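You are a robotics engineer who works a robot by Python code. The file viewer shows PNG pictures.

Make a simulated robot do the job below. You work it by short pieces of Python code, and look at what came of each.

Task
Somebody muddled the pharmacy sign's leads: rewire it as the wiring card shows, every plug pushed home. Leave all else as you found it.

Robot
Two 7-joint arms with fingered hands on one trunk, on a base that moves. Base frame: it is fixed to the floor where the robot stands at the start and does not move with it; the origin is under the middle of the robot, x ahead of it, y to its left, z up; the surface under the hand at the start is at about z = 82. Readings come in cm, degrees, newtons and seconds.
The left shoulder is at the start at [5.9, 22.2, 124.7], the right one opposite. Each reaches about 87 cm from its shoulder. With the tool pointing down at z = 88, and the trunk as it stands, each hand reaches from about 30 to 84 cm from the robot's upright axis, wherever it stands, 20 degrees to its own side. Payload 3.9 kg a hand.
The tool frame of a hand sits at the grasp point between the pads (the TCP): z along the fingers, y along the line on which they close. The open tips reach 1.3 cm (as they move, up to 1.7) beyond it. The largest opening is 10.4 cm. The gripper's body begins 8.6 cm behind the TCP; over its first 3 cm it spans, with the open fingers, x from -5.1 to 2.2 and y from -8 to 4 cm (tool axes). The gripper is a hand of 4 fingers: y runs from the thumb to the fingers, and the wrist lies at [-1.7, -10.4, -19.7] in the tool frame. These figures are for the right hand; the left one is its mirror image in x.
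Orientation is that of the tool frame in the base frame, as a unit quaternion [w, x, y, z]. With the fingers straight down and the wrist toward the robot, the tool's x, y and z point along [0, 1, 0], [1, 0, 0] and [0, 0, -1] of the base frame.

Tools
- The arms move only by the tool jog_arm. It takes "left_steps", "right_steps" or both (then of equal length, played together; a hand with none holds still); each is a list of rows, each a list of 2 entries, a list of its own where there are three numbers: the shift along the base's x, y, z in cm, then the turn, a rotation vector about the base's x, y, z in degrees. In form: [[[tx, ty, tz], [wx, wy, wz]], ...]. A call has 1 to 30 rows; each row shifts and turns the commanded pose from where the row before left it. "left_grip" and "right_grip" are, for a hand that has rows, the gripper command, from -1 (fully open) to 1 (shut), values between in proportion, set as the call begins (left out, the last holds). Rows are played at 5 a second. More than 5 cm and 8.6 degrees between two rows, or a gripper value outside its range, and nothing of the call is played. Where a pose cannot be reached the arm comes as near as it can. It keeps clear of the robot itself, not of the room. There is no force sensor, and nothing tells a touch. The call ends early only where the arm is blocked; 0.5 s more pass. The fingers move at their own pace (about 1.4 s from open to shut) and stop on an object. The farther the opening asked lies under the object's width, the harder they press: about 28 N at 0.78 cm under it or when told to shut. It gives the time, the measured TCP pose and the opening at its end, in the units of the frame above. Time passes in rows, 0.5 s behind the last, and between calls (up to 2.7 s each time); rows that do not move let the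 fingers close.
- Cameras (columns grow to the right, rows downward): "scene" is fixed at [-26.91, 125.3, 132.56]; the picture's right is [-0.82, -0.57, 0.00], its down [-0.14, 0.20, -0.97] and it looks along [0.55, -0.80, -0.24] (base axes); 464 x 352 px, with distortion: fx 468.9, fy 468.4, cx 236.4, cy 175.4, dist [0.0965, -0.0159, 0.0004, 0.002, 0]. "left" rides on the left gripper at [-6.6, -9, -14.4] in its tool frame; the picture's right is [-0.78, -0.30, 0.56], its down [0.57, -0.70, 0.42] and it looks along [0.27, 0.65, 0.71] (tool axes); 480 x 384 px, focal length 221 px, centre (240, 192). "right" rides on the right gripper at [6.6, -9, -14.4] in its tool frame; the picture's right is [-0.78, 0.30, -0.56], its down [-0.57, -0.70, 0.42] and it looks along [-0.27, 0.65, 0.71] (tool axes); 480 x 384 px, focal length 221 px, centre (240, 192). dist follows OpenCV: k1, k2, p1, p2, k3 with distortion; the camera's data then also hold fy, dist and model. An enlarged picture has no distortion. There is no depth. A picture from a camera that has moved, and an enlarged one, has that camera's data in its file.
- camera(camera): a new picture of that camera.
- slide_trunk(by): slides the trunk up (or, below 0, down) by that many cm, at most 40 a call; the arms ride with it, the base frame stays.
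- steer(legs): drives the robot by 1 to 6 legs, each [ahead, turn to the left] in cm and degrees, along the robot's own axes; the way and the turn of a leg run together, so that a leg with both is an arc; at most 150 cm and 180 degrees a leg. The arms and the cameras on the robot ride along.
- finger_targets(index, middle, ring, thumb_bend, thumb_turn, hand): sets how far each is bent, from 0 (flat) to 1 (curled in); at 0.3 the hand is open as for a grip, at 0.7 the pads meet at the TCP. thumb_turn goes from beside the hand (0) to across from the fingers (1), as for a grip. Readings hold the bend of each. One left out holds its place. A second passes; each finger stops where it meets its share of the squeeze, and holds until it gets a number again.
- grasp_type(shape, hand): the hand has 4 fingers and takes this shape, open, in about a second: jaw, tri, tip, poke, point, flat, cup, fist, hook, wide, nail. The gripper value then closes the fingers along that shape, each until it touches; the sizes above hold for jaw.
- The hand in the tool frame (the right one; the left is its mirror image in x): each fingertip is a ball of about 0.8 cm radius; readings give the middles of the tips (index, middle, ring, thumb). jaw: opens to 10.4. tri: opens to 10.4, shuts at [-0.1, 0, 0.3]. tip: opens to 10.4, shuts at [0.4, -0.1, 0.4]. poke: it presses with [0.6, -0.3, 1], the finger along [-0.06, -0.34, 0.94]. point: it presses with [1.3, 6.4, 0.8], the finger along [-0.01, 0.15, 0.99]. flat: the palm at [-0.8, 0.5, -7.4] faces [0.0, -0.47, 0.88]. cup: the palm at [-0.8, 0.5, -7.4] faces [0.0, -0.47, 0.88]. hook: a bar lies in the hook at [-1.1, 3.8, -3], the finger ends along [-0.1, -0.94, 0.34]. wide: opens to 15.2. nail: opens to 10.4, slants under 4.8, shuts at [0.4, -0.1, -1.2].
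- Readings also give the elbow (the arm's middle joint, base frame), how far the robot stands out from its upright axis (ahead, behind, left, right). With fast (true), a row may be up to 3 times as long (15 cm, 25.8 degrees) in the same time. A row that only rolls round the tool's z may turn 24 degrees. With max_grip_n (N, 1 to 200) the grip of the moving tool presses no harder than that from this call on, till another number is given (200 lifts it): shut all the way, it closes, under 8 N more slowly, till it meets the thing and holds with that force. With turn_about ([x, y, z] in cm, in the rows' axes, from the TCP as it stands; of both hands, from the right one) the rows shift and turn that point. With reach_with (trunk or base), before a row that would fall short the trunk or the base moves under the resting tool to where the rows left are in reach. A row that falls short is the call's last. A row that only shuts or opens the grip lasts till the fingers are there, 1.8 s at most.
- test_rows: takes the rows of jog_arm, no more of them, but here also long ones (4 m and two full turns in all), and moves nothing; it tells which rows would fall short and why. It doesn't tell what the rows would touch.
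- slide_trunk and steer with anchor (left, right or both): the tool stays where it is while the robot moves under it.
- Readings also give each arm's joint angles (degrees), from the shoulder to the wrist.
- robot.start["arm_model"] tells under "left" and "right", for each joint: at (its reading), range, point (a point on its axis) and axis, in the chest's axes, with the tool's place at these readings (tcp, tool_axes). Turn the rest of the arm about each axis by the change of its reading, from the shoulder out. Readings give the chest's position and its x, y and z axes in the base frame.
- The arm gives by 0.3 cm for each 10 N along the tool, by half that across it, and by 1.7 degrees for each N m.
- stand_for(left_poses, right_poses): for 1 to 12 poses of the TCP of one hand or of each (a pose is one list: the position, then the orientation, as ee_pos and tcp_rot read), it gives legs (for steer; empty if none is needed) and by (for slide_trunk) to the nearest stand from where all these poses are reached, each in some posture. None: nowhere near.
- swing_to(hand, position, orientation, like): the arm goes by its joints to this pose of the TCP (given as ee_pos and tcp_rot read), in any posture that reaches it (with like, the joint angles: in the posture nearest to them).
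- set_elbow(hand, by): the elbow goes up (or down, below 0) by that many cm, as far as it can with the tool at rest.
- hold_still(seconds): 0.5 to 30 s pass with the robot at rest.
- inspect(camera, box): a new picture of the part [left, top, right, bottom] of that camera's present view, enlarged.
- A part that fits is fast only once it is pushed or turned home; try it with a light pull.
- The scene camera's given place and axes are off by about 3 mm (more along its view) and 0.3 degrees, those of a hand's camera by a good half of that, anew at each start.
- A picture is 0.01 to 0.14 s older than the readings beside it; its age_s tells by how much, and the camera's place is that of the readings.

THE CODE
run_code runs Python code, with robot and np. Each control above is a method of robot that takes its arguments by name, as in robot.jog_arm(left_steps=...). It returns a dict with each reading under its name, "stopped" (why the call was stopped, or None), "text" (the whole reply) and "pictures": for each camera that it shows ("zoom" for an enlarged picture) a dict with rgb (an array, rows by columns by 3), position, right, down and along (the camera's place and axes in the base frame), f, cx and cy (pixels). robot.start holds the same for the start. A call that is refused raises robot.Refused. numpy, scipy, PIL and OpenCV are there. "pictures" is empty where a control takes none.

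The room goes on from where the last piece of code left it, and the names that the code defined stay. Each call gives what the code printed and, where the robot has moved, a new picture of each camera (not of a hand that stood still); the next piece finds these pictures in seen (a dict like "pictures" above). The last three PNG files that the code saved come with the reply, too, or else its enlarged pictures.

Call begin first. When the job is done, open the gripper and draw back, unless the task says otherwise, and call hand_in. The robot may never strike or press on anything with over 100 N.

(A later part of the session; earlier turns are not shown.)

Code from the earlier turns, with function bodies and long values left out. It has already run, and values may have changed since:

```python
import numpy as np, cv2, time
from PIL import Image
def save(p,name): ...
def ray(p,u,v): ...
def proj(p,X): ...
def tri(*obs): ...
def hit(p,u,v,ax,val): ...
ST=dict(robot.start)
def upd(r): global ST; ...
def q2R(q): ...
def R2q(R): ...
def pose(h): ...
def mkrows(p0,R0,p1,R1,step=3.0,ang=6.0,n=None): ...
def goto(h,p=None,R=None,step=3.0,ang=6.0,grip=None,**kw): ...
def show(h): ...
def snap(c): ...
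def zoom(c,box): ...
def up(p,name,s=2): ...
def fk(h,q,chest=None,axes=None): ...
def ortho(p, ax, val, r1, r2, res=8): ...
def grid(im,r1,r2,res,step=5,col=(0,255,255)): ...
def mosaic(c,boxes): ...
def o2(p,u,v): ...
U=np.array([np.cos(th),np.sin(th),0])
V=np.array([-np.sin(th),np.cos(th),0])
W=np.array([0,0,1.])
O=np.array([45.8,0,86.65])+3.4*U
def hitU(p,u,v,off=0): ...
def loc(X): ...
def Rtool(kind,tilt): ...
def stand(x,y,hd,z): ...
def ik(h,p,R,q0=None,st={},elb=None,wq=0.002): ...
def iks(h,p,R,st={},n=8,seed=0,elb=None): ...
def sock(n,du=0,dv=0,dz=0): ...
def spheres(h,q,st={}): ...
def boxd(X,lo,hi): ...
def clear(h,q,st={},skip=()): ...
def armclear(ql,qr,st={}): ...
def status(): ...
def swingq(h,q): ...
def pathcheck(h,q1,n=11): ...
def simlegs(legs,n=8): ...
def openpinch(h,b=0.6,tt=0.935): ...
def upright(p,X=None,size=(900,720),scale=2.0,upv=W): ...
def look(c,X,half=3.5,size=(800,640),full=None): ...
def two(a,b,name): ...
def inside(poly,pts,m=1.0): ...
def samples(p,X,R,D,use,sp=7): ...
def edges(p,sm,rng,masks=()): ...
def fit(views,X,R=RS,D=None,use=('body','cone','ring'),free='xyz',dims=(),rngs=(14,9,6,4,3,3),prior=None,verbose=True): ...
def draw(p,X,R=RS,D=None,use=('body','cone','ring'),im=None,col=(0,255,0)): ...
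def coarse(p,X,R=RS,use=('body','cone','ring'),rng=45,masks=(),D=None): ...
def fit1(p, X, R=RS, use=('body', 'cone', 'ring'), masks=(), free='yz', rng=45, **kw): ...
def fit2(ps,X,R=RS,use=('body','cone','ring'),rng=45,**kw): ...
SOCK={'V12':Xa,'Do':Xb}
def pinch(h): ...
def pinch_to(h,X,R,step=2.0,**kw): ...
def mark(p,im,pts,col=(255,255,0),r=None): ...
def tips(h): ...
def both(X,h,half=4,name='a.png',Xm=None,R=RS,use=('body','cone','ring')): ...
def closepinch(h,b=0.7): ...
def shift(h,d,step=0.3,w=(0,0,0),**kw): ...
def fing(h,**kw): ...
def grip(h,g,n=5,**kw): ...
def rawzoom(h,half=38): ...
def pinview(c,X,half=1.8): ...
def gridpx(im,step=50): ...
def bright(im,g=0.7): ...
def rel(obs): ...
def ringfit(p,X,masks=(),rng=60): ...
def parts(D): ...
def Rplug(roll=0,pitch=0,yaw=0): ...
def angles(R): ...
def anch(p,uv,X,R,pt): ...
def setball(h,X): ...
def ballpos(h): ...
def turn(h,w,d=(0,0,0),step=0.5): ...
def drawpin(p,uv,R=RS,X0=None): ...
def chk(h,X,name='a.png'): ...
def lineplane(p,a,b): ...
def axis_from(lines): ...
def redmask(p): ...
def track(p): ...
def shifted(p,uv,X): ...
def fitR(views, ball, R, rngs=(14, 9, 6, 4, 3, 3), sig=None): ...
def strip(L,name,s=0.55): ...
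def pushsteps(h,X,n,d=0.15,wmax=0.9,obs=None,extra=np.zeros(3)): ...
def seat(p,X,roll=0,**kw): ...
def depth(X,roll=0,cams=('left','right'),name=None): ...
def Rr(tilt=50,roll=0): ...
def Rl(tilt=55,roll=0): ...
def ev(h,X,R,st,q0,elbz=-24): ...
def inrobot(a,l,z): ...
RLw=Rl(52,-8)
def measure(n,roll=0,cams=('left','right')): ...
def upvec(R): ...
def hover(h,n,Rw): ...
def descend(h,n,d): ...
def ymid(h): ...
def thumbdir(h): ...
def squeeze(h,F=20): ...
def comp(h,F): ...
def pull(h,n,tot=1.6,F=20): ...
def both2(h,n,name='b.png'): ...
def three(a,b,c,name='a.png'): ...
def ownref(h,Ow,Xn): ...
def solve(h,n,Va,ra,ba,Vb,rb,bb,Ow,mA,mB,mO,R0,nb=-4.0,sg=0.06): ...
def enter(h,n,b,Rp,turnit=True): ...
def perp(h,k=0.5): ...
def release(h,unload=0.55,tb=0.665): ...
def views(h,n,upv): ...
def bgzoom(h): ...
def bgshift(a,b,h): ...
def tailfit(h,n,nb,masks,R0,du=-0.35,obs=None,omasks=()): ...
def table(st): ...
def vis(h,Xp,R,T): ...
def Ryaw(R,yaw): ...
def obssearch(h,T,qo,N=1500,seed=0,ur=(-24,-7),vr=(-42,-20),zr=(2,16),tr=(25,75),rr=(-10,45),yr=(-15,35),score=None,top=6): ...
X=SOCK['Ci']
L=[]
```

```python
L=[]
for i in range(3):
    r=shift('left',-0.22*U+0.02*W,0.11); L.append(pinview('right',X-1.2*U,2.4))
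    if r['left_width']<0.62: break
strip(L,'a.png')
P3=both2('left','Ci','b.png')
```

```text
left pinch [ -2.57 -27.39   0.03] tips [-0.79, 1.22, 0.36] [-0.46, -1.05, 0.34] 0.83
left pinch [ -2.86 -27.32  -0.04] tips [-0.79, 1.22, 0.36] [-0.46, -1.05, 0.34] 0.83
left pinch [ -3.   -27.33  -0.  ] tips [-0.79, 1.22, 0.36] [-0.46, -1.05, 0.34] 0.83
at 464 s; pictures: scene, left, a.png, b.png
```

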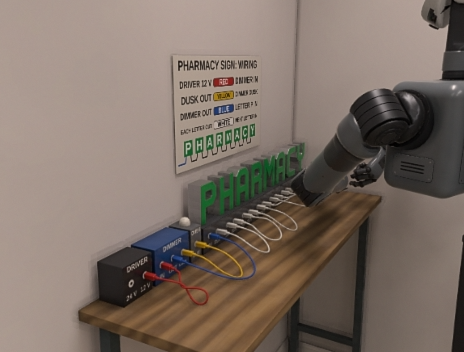

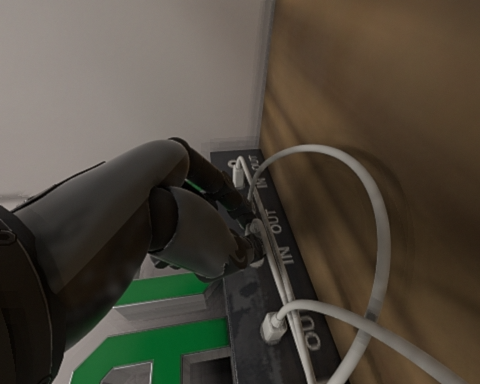

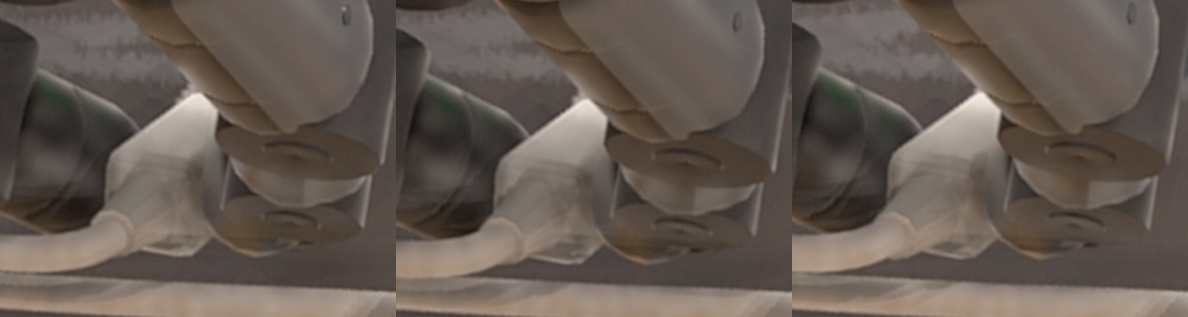

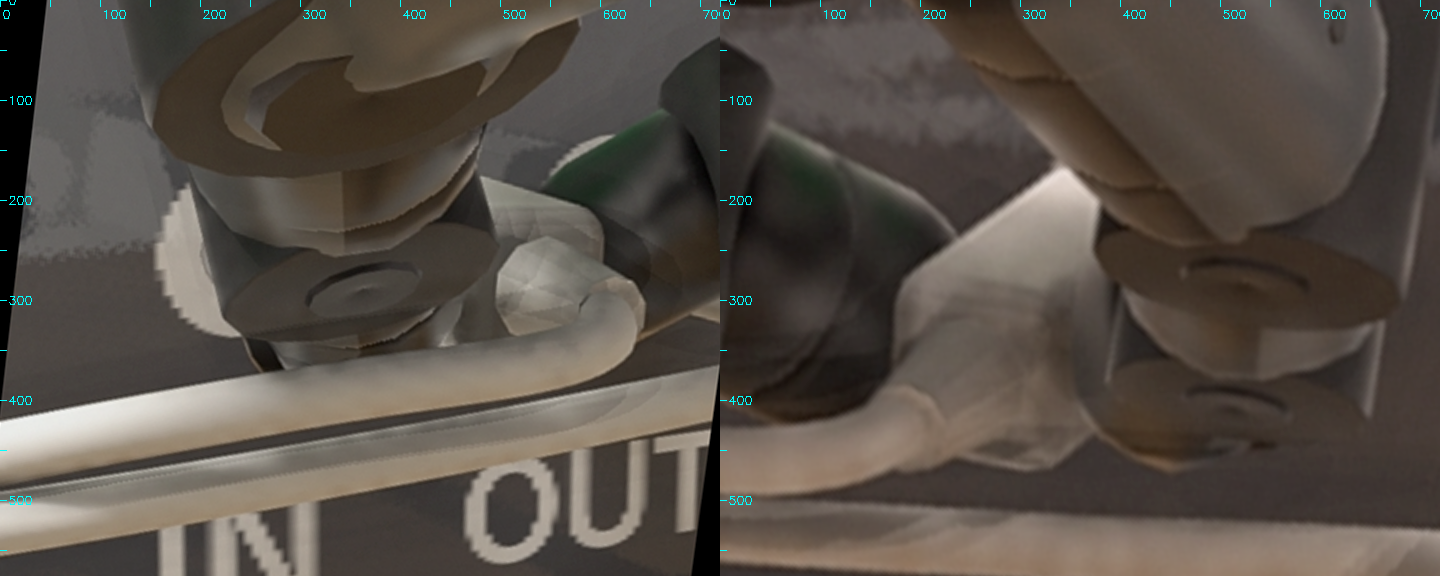

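```python
shift('left',-1.0*U+0.5*W+0.4*V,0.3)
shift('left',-1.0*U+3.5*W+1.0*V,0.6)
shift('left',-2.5*U+2*W+8*V,1.2); status()
a=look('right',sock('Bi',-3,0,2),16,size=(1400,900)); Image.fromarray(bright(a['rgb'],0.8)).save('a.png')
```

```text
left pinch [ -4.14 -27.     0.73] tips [-0.79, 1.22, 0.36] [-0.46, -1.05, 0.34] 0.83
left pinch [ -5.14 -25.95   3.89] tips [-0.79, 1.22, 0.36] [-0.46, -1.05, 0.34] 0.83
left pinch [ -7.63 -17.74   5.97] tips [-0.79, 1.22, 0.36] [-0.46, -1.05, 0.34] 0.82
clear L (6.8, 'rail', 'tips') R (7.4, 'side', 'cam') arms (7.5, 'knuck', 'curl')
at 470 s; pictures: scene, left, a.png
```

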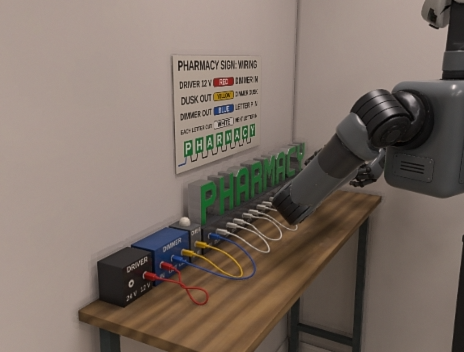

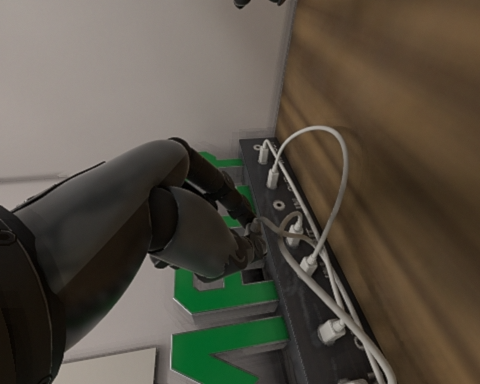

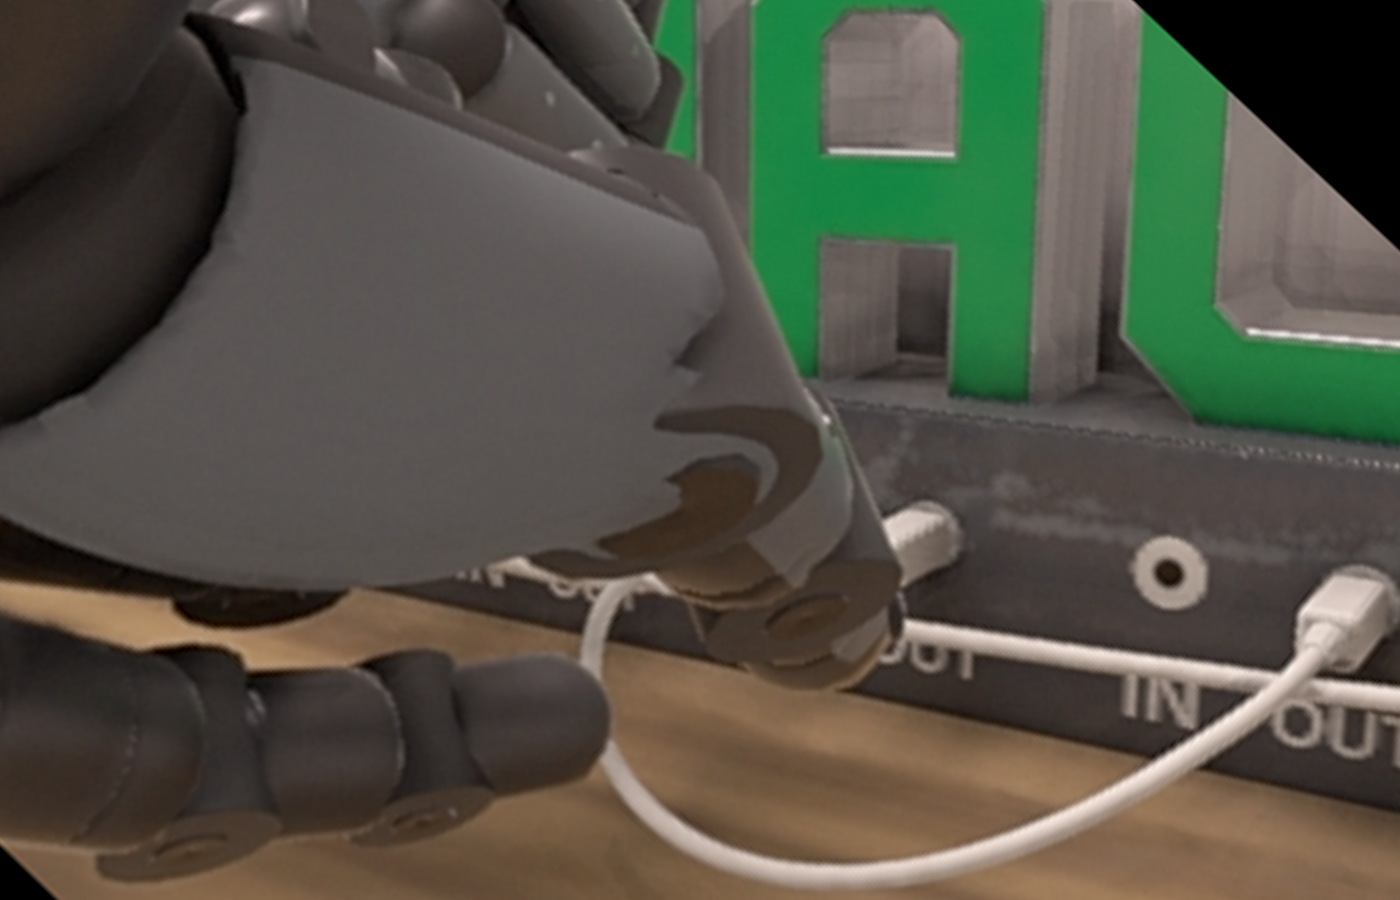

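```python
pinch_to('left',sock('Mi',-8,12,6),RLw,step=2); status(); show('left')
a=look('left',sock('Mi',-4,0,0),12,size=(1400,900)); Image.fromarray(bright(a['rgb'],0.8)).save('a.png')
```

```text
clear L (7.0, 'rail', 'tips') R (7.2, 'side', 'cam') arms (24.4, 'knuck', 'curl')
left [41.27  2.73 93.68] axes [[0.599, 0.173, 0.782], [0.099, -0.985, 0.142], [0.794, -0.008, -0.607]] w 0.92 j [8.4, 59.0, -50.1, 135.4, -17.9, -46.6, 10.2] elb [16.42, 46.73, 103.63]
at 474 s; pictures: scene, left, a.png
```

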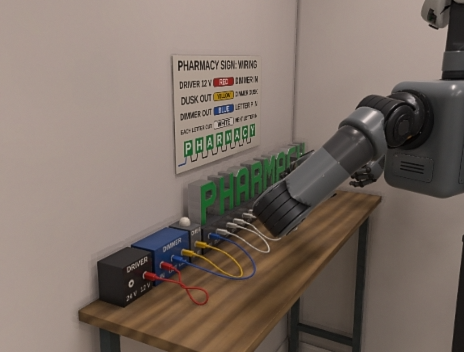

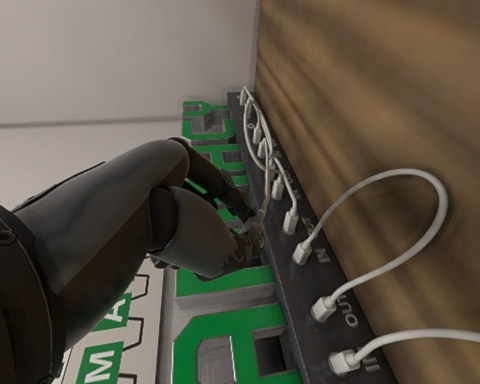

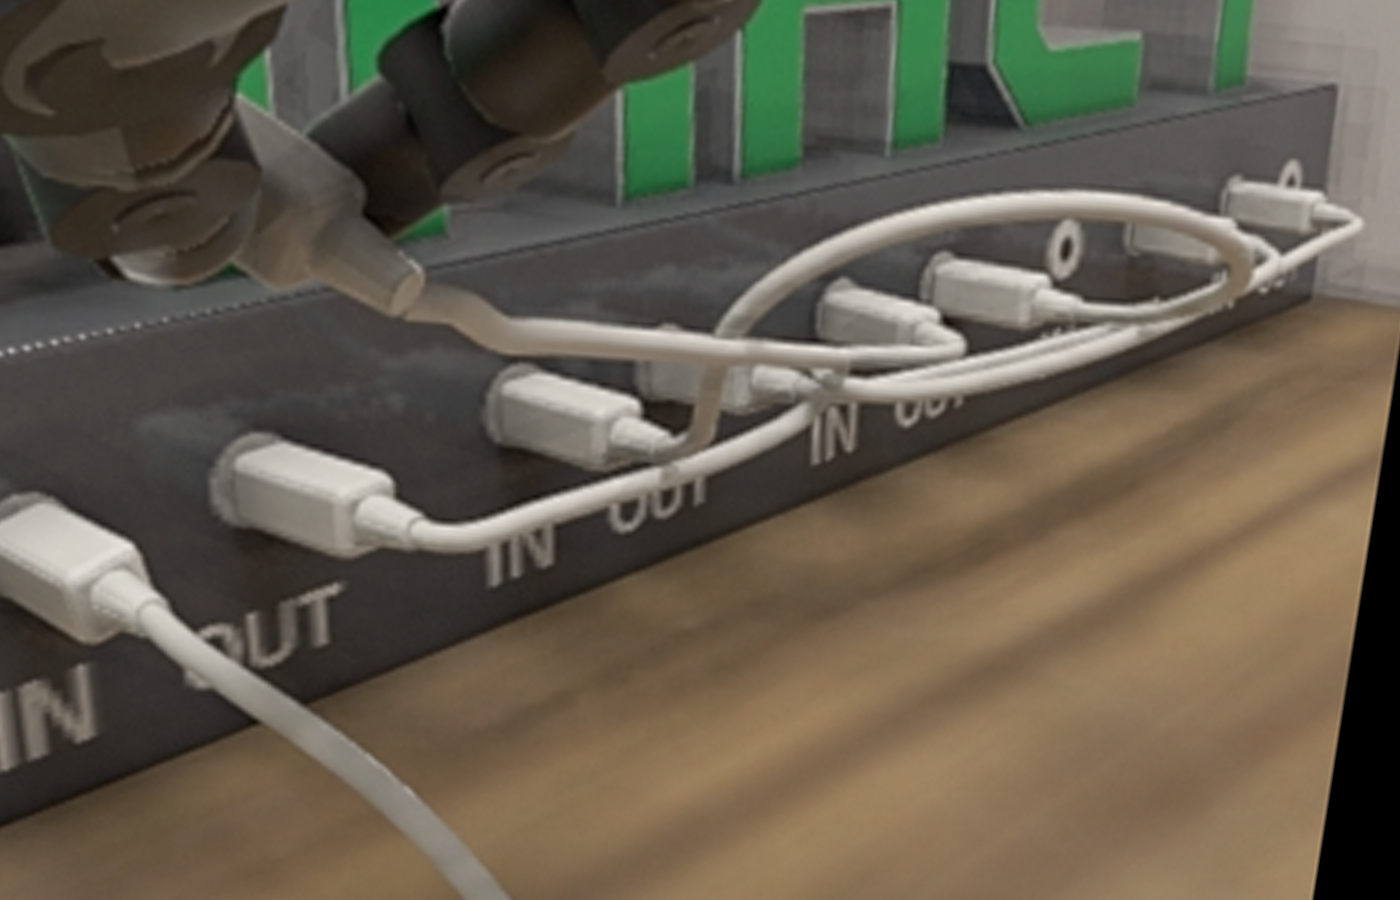

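```python
pinch_to('left',sock('Mi',-8.5,2,6),RLw,step=1.5); status(); show('left')
a=look('left',sock('Bi',-5,0,0),13,size=(1400,900)); Image.fromarray(bright(a['rgb'],0.8)).save('a.png')
```

```text
clear L (7.7, 'rail', 'tips') R (7.3, 'side', 'cam') arms (15.5, 'knuck', 'curl')
left [41.45 -6.86 93.66] axes [[0.603, 0.164, 0.781], [0.09, -0.986, 0.138], [0.793, -0.013, -0.609]] w 0.8 j [22.2, 40.5, -58.9, 124.5, -16.8, -56.8, 5.8] elb [21.08, 37.6, 99.11]
at 479 s; pictures: scene, left, a.png
```

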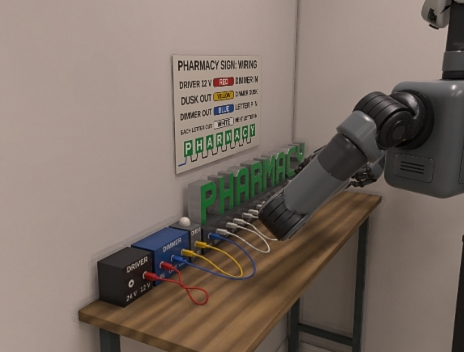

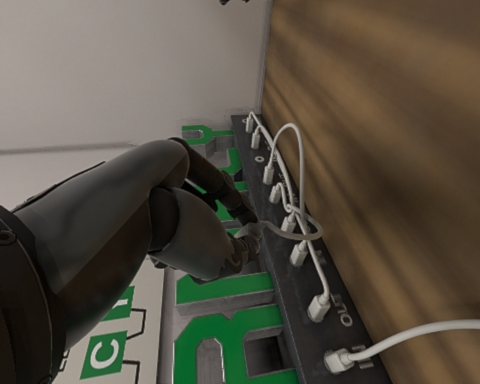

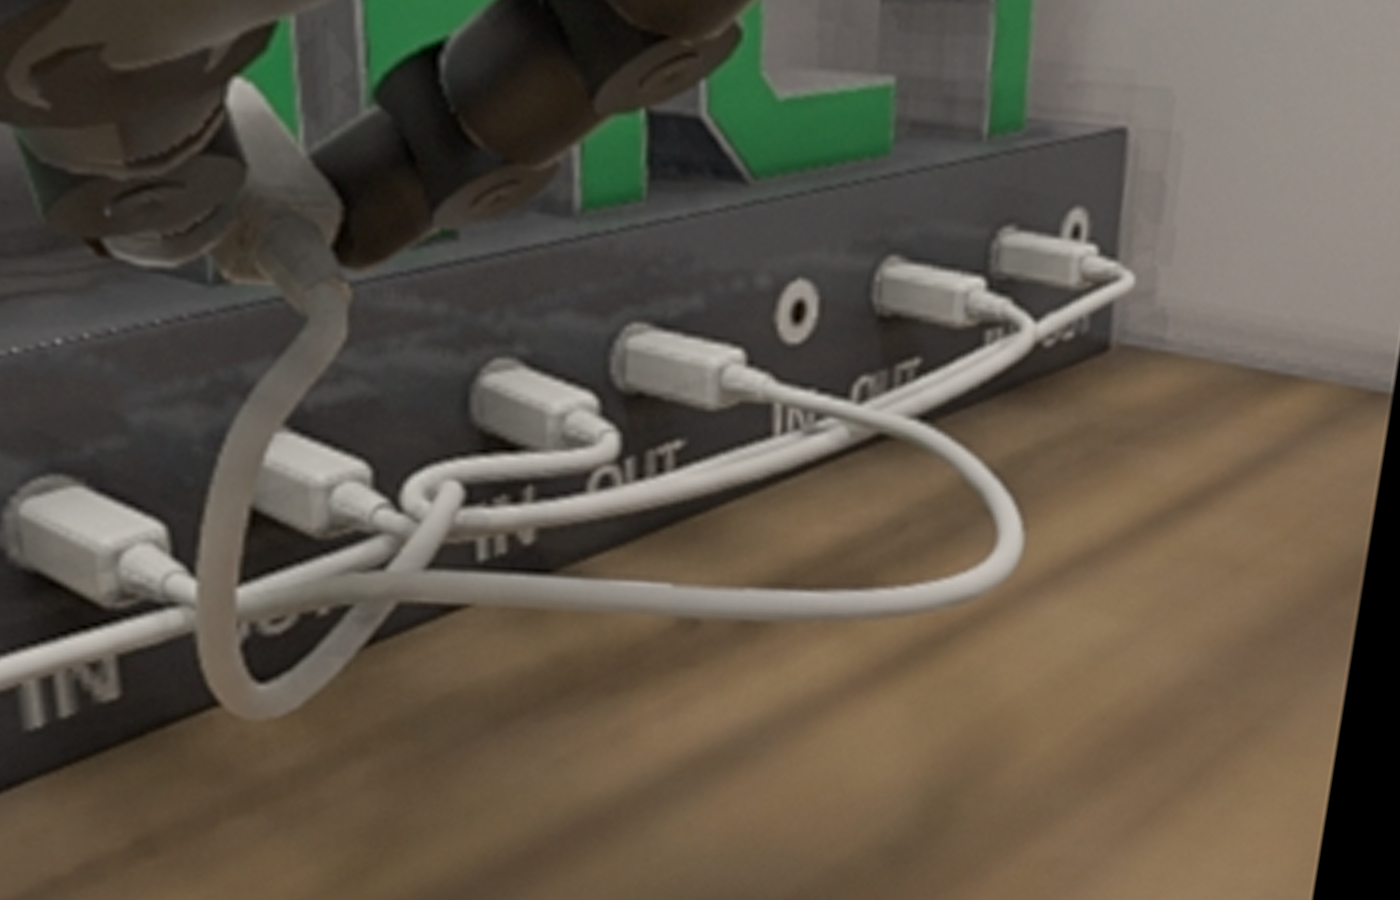

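```python
a=look('left',sock('Mo',-4.5,0,-0.3),5,size=(1200,800)); Image.fromarray(bright(a['rgb'],0.9)).save('a.png')
pinch_to('left',sock('Mo',-10,-2,6),RLw,step=1.5); status()
b_=look('left',sock('Mo',-4.5,-1,-0.3),7,size=(1200,800)); Image.fromarray(bright(b_['rgb'],0.9)).save('b.png')
```

```text
clear L (7.5, 'table', 'upper') R (7.3, 'side', 'cam') arms (8.3, 'knuck', 'curl')
at 481 s; pictures: scene, left, a.png, b.png
```

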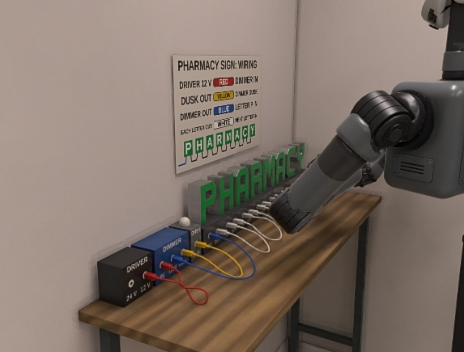

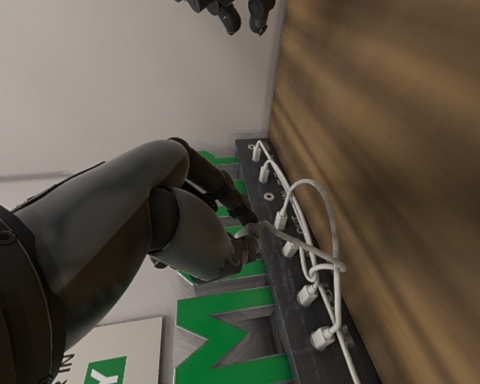

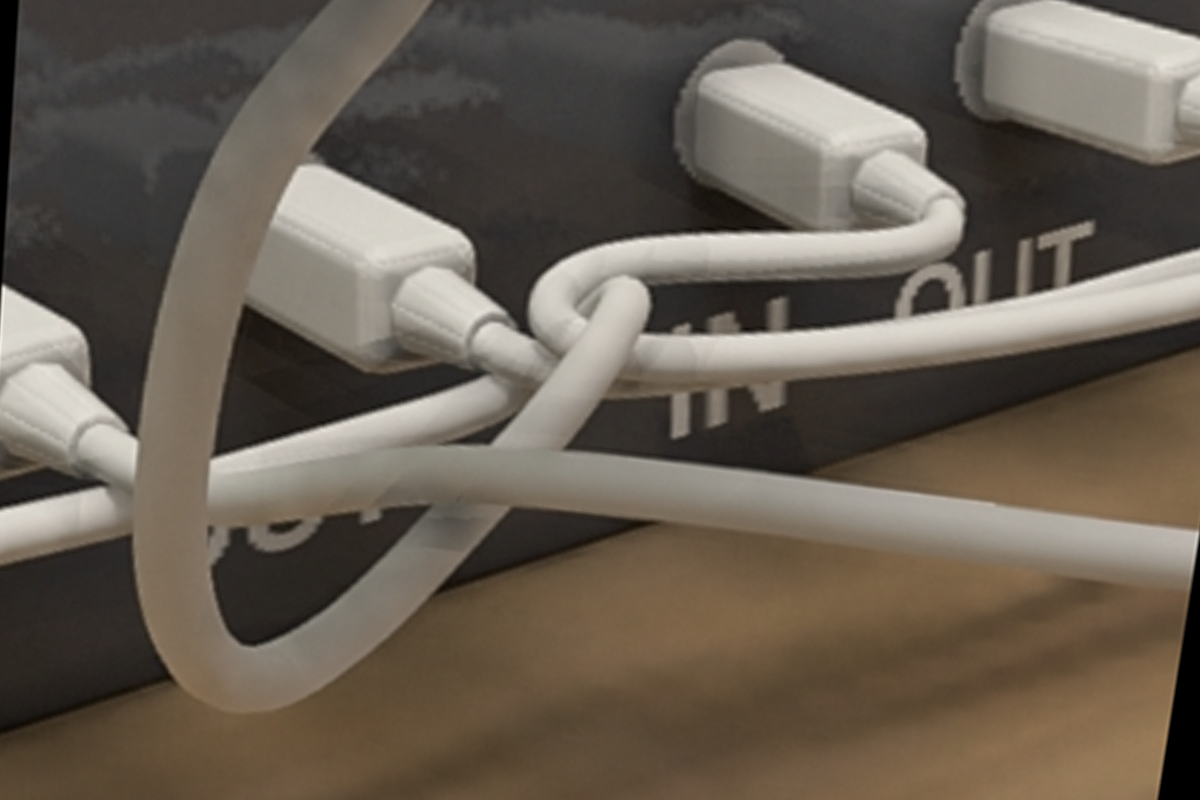

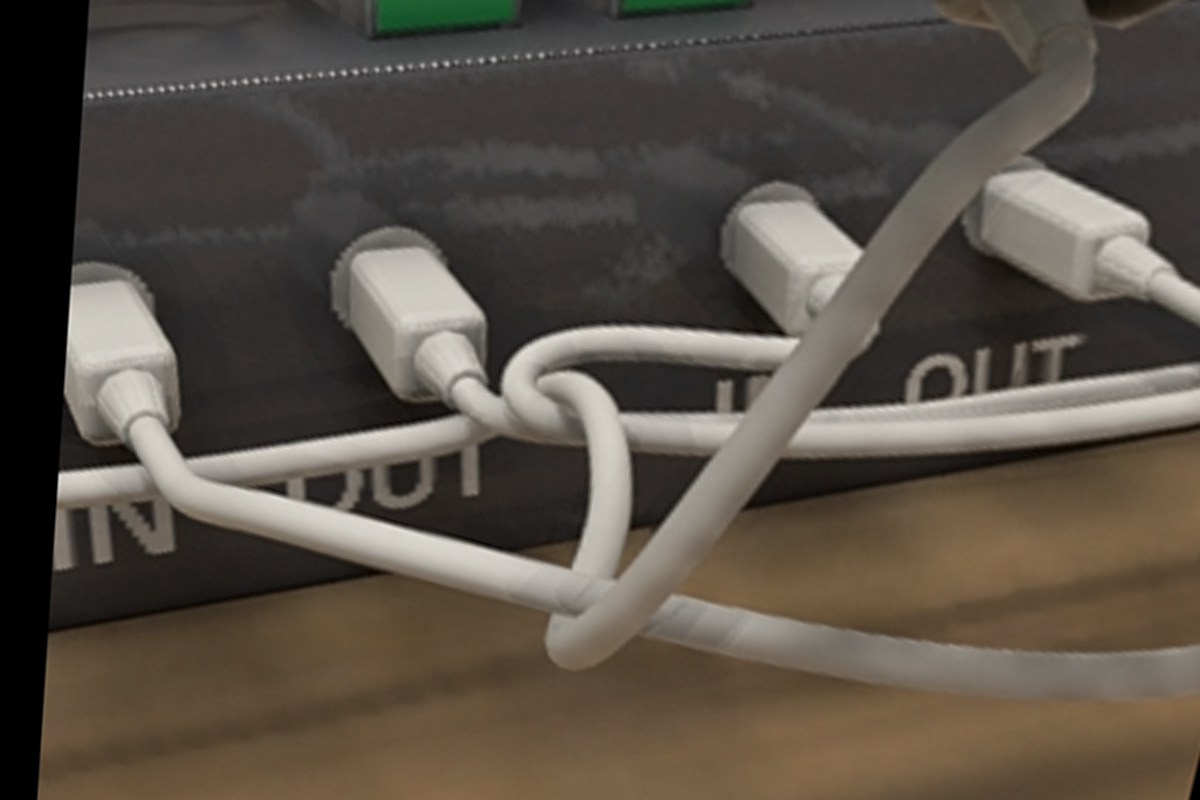

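```python
pinch_to('left',O-7.5*U-19*V+5.5*W,RLw,step=1.0); status()
a=look('left',sock('Mo',-4.5,-3,-0.3),9,size=(1000,700))
pinch_to('left',O-5.5*U-24*V+4.5*W,RLw,step=0.8); status()
b_=look('left',sock('Bi',-4.5,-2,-0.3),9,size=(1000,700))
two(bright(a['rgb'],0.9),bright(b_['rgb'],0.9),'a.png'); print(ST['left_width'])
```

```text
clear L (6.5, 'rail', 'tips') R (7.3, 'side', 'cam') arms (7.0, 'knuck', 'curl')
clear L (4.4, 'rail', 'tips') R (7.3, 'side', 'cam') arms (5.8, 'cam', 'curl')
0.8
at 486 s; pictures: scene, left, a.png
```

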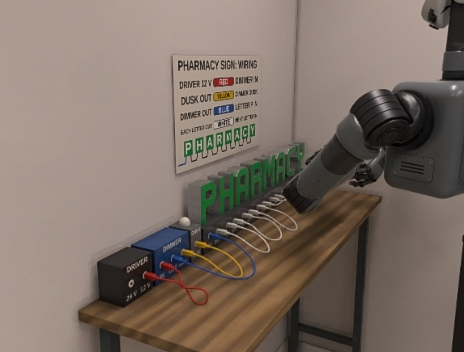

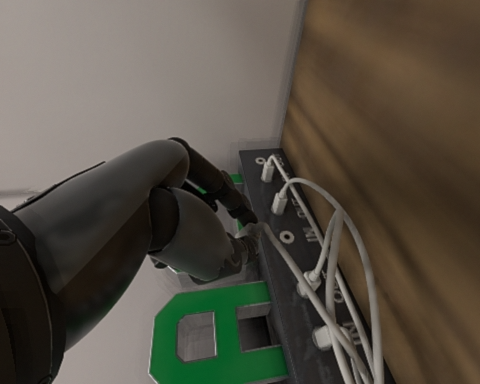

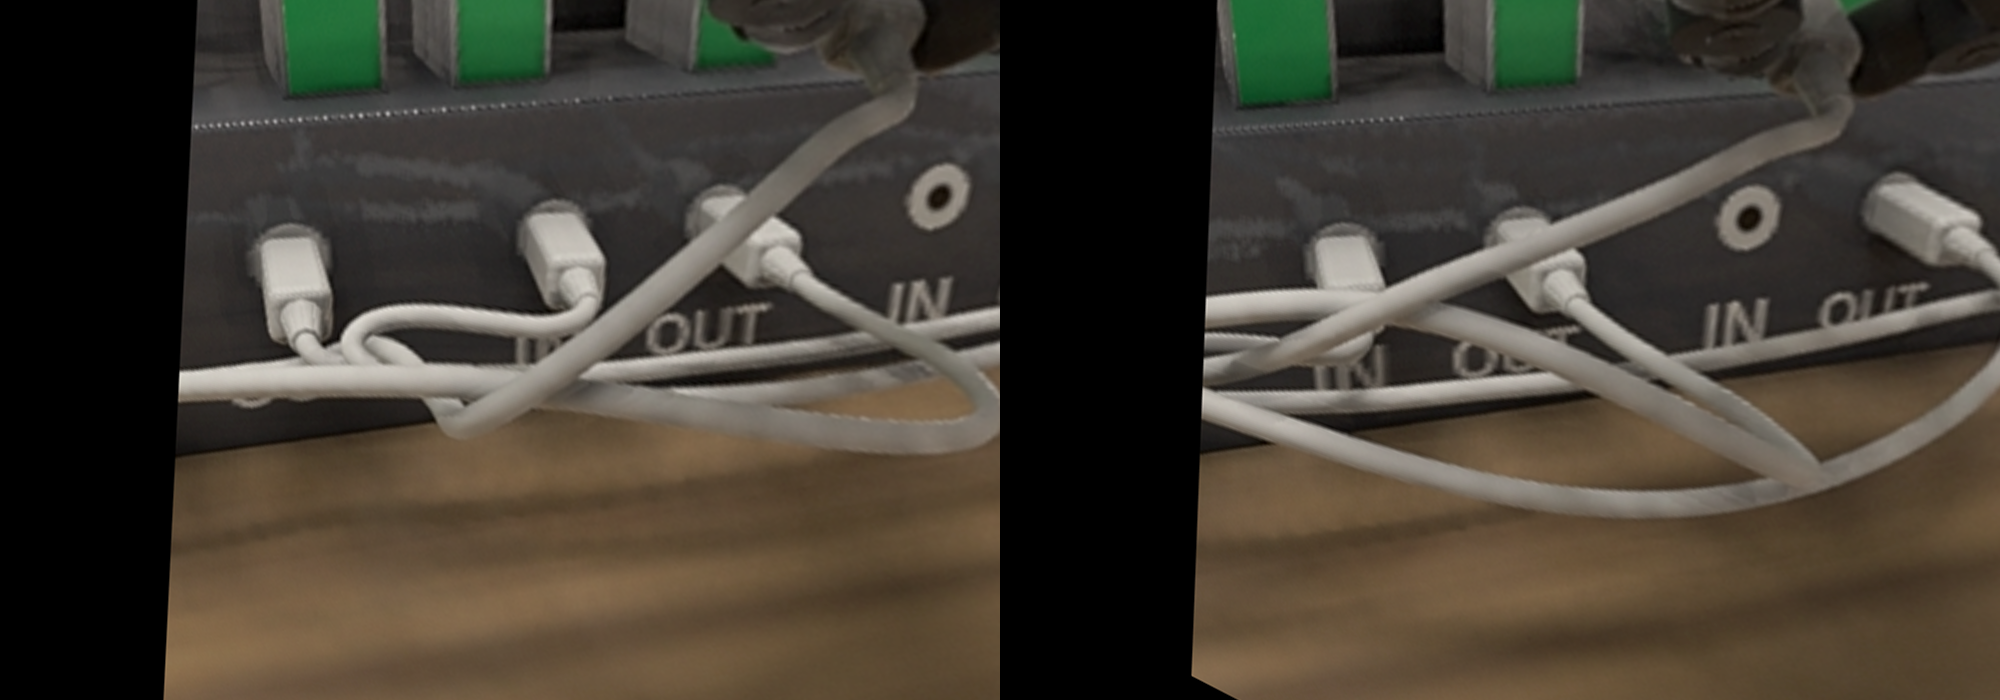

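```python
pinch_to('left',O-7.5*U-19*V+5.5*W,RLw,step=1.0)
pinch_to('left',O-10*U-12*V+5*W,RLw,step=1.0)
pinch_to('left',O-10.5*U-6*V+2*W,RLw,step=1.0); status(); show('left')
a=look('left',sock('Mo',-7,0,-1.5),10,size=(1200,800)); Image.fromarray(bright(a['rgb'],0.9)).save('a.png')
```

```text
clear L (5.9, 'table', 'tips') R (7.3, 'side', 'cam') arms (14.0, 'knuck', 'curl')
left [39.77 -7.35 89.46] axes [[0.601, 0.165, 0.782], [0.093, -0.986, 0.137], [0.794, -0.01, -0.608]] w 0.81 j [18.8, 38.8, -62.7, 120.2, -25.3, -53.6, 10.5] elb [19.32, 37.59, 97.76]
at 492 s; pictures: scene, left, a.png
```

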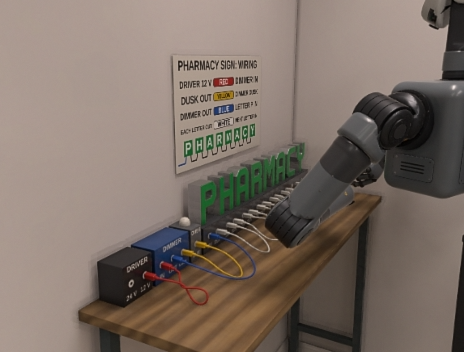

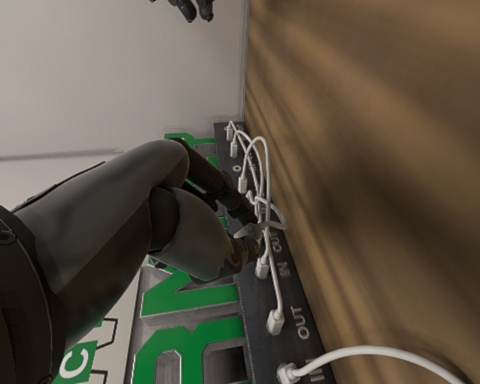

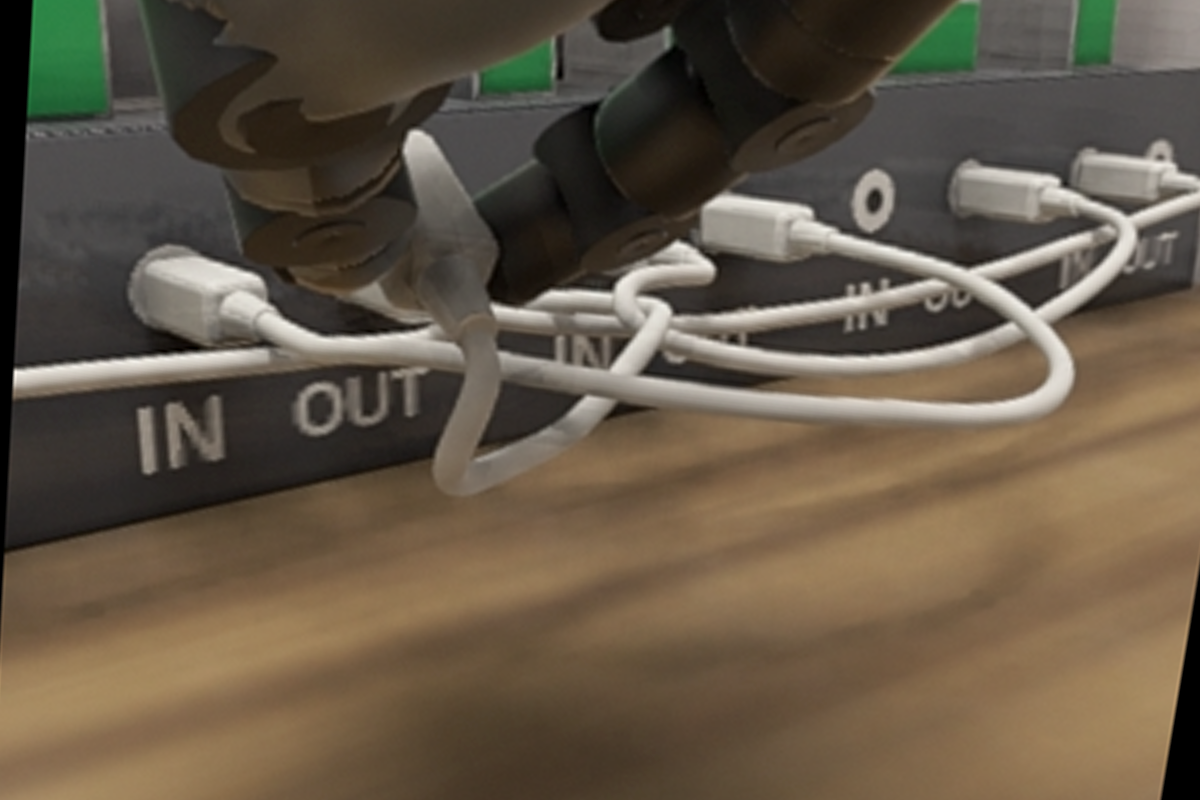

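```python
pinch_to('left',O-10.5*U-7*V-1.5*W,RLw,step=0.8); status(); show('left')
pinch_to('left',O-10.5*U-7*V-3.0*W,RLw,step=0.4); status(); print(loc(pinch('left')))
a=look('left',pinch('left')-1*U,5,size=(900,700)); b_=look('right',pinch('left')-1*U,7,size=(900,700))
two(bright(a['rgb'],0.8),bright(b_['rgb'],0.8),'a.png')
```

```text
clear L (2.7, 'table', 'tips') R (7.2, 'side', 'cam') arms (13.3, 'knuck', 'curl')
left [39.49 -8.15 86.13] axes [[0.601, 0.172, 0.78], [0.103, -0.985, 0.137], [0.792, -0.002, -0.61]] w 0.81 j [17.2, 35.5, -63.8, 113.9, -30.4, -50.7, 13.5] elb [18.12, 36.71, 96.37]
clear L (1.2, 'table', 'tips') R (7.2, 'side', 'cam') arms (13.7, 'knuck', 'curl')
[-10.49  -6.87  -2.86]
at 497 s; pictures: scene, left, a.png
```

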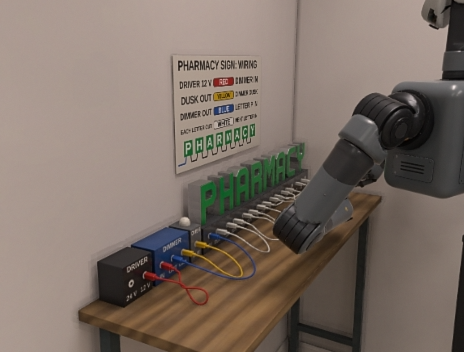

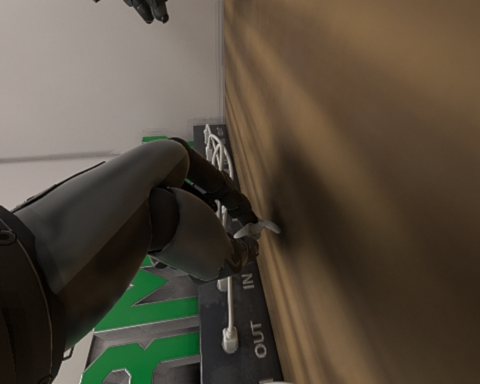

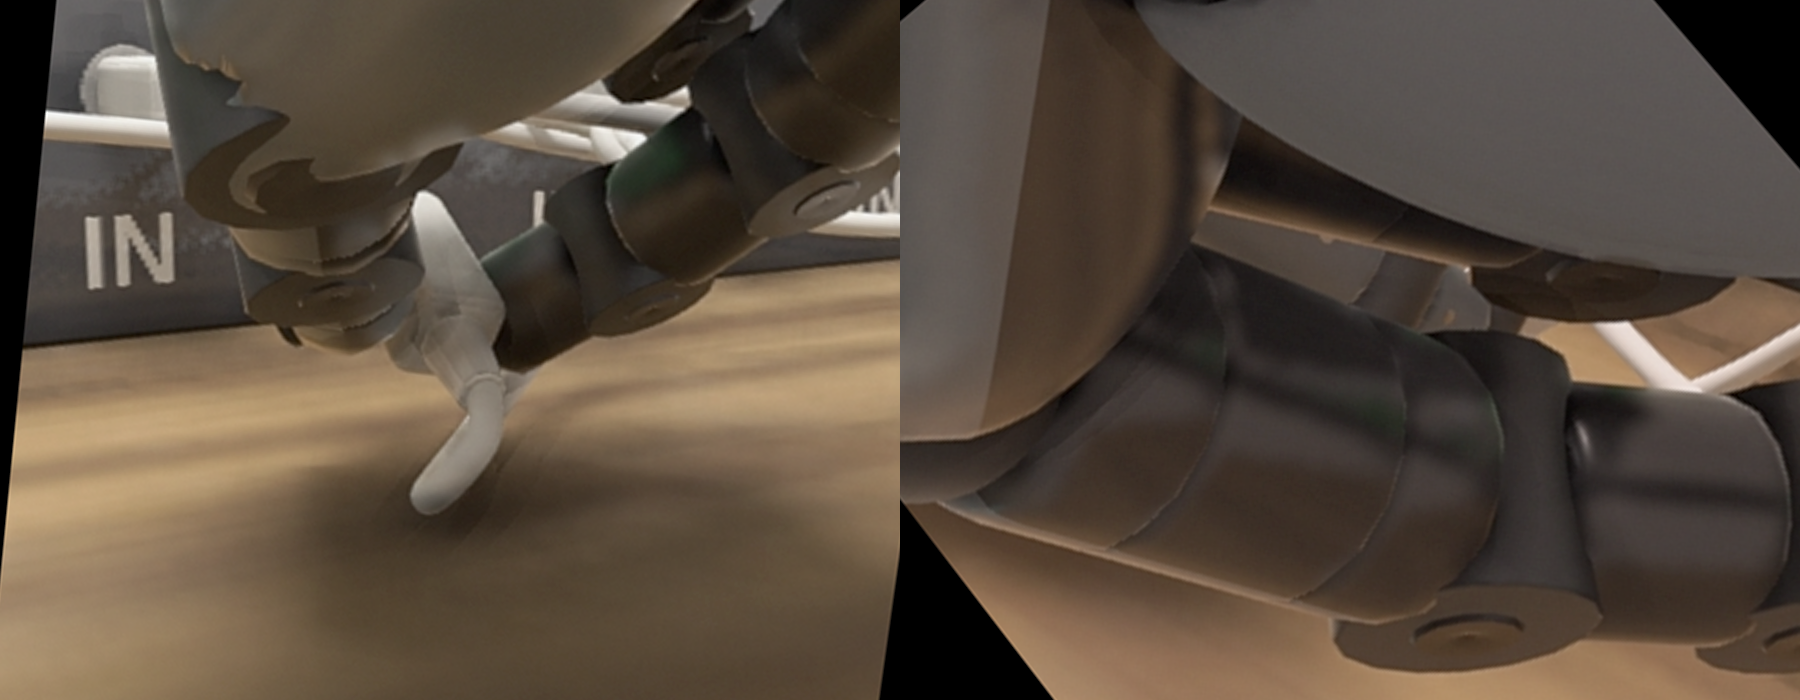

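```python
shift('left',-0.55*W,0.2)
fing('left',index=0.61,thumb_bend=0.6)
shift('left',2.5*W-0.8*U,0.5)
pinch_to('left',O-12*U+3*V+6*W,RLw,step=1.5); status()
a=look('left',O-8*U-11*V-2.5*W,10,size=(1200,800)); Image.fromarray(bright(a['rgb'],0.9)).save('a.png')
```

```text
left pinch [-10.38  -6.9   -3.55] tips [-0.83, 1.24, 0.31] [0.1, -0.79, 0.13] 0.81
{'index': 0.61, 'thumb_bend': 0.6} [0.61, 0.95, 0.97, 0.69, 0.96] [-0.8, 1.92, 0.42] [-0.73, -1.24, 0.44] 1.69 pinch [-10.43  -6.83  -3.54]
left pinch [-11.27  -6.85  -0.87] tips [-0.85, 1.89, 0.46] [-0.92, -2.36, 0.46] 2.72
clear L (9.9, 'table', 'tips') R (7.3, 'side', 'cam') arms (22.5, 'knuck', 'curl')
at 503 s; pictures: scene, left, a.png
```

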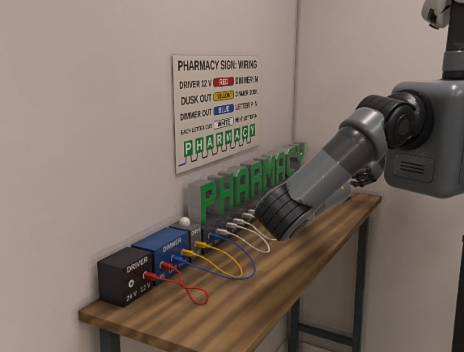

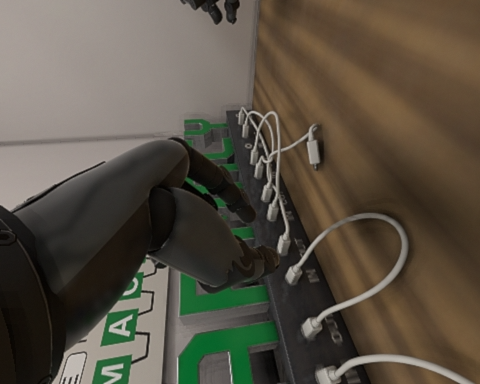

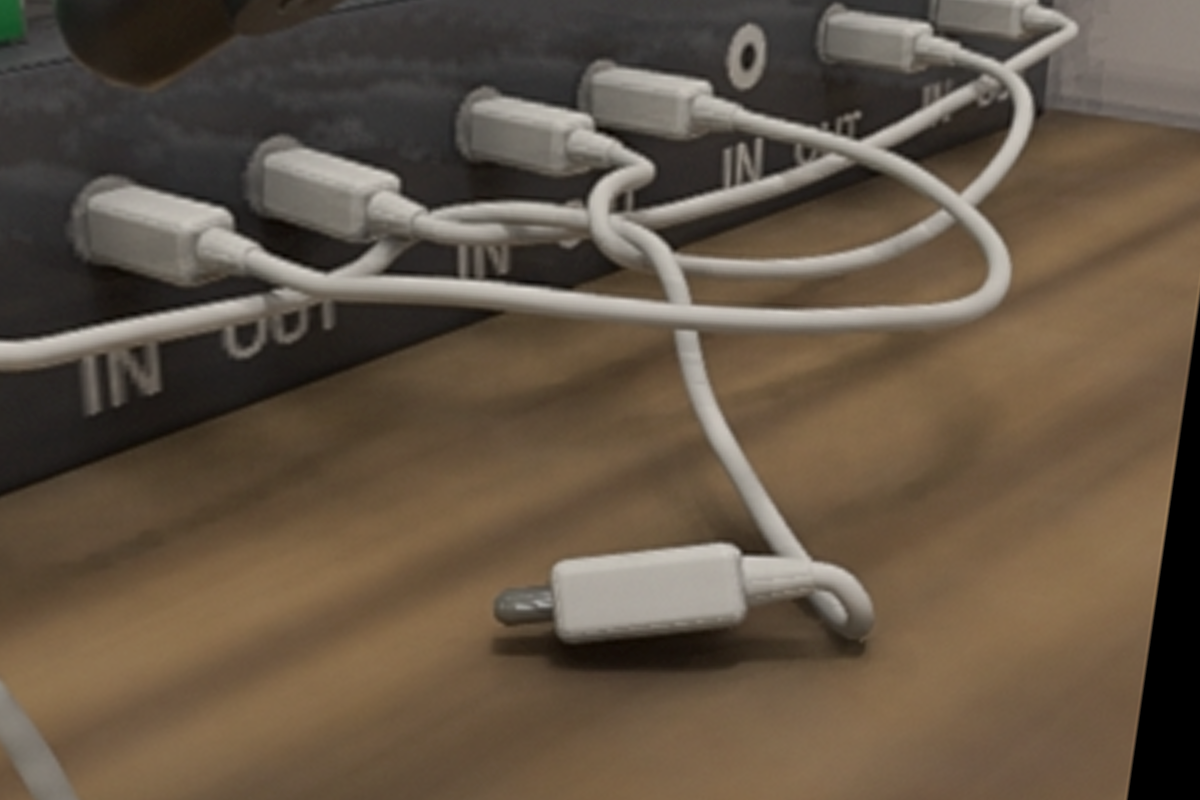

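```python
pinch_to('left',sock('Mi',-7.5,19,6),RLw,step=2.5)
pinch_to('right',sock('Mi',-14,-19,7),Rr(52,15),step=2); status()
pinch_to('right',sock('Mi',-7.5,-17,6),Rr(50,4),step=2); status(); show('right'); show('left')
upd(robot.hold_still(seconds=0.5))
SOCK['Mi']=sock('Mi',0.35,0,-0.17); SOCK['Mo']=sock('Mo',0.35,0,-0.17)
ims=measure('Mi')+measure('Mo')
Image.fromarray(np.vstack([np.hstack(ims[:2]),np.hstack(ims[2:])])).save('a.png')
```

```text
clear L (6.5, 'rail', 'tips') R (10.6, 'table', 'tips') arms (25.8, 'knuck', 'knuck')
clear L (6.6, 'rail', 'tips') R (6.4, 'rail', 'tips') arms (24.6, 'knuck', 'knuck')
right [ 44.5  -24.84  93.31] axes [[-0.63, -0.116, -0.768], [-0.097, 0.993, -0.07], [0.77, 0.03, -0.637]] w 1.99 j [19.2, 16.2, -1.1, 106.7, 62.7, -84.0, -109.2] elb [-0.38, -27.0, 94.84]
left [41.08 10.24 93.57] axes [[0.603, 0.177, 0.778], [0.095, -0.984, 0.151], [0.792, -0.017, -0.61]] w 2.72 j [-7.5, 76.2, -37.0, 138.4, -25.1, -32.4, 25.1] elb [12.5, 52.61, 111.24]
Mi [ 0.44 -7.94 -0.21] [0.03 0.03]
Mo [  0.52 -11.93  -0.29] [0.05 0.05]
at 508 s; pictures: scene, right, left, a.png
```

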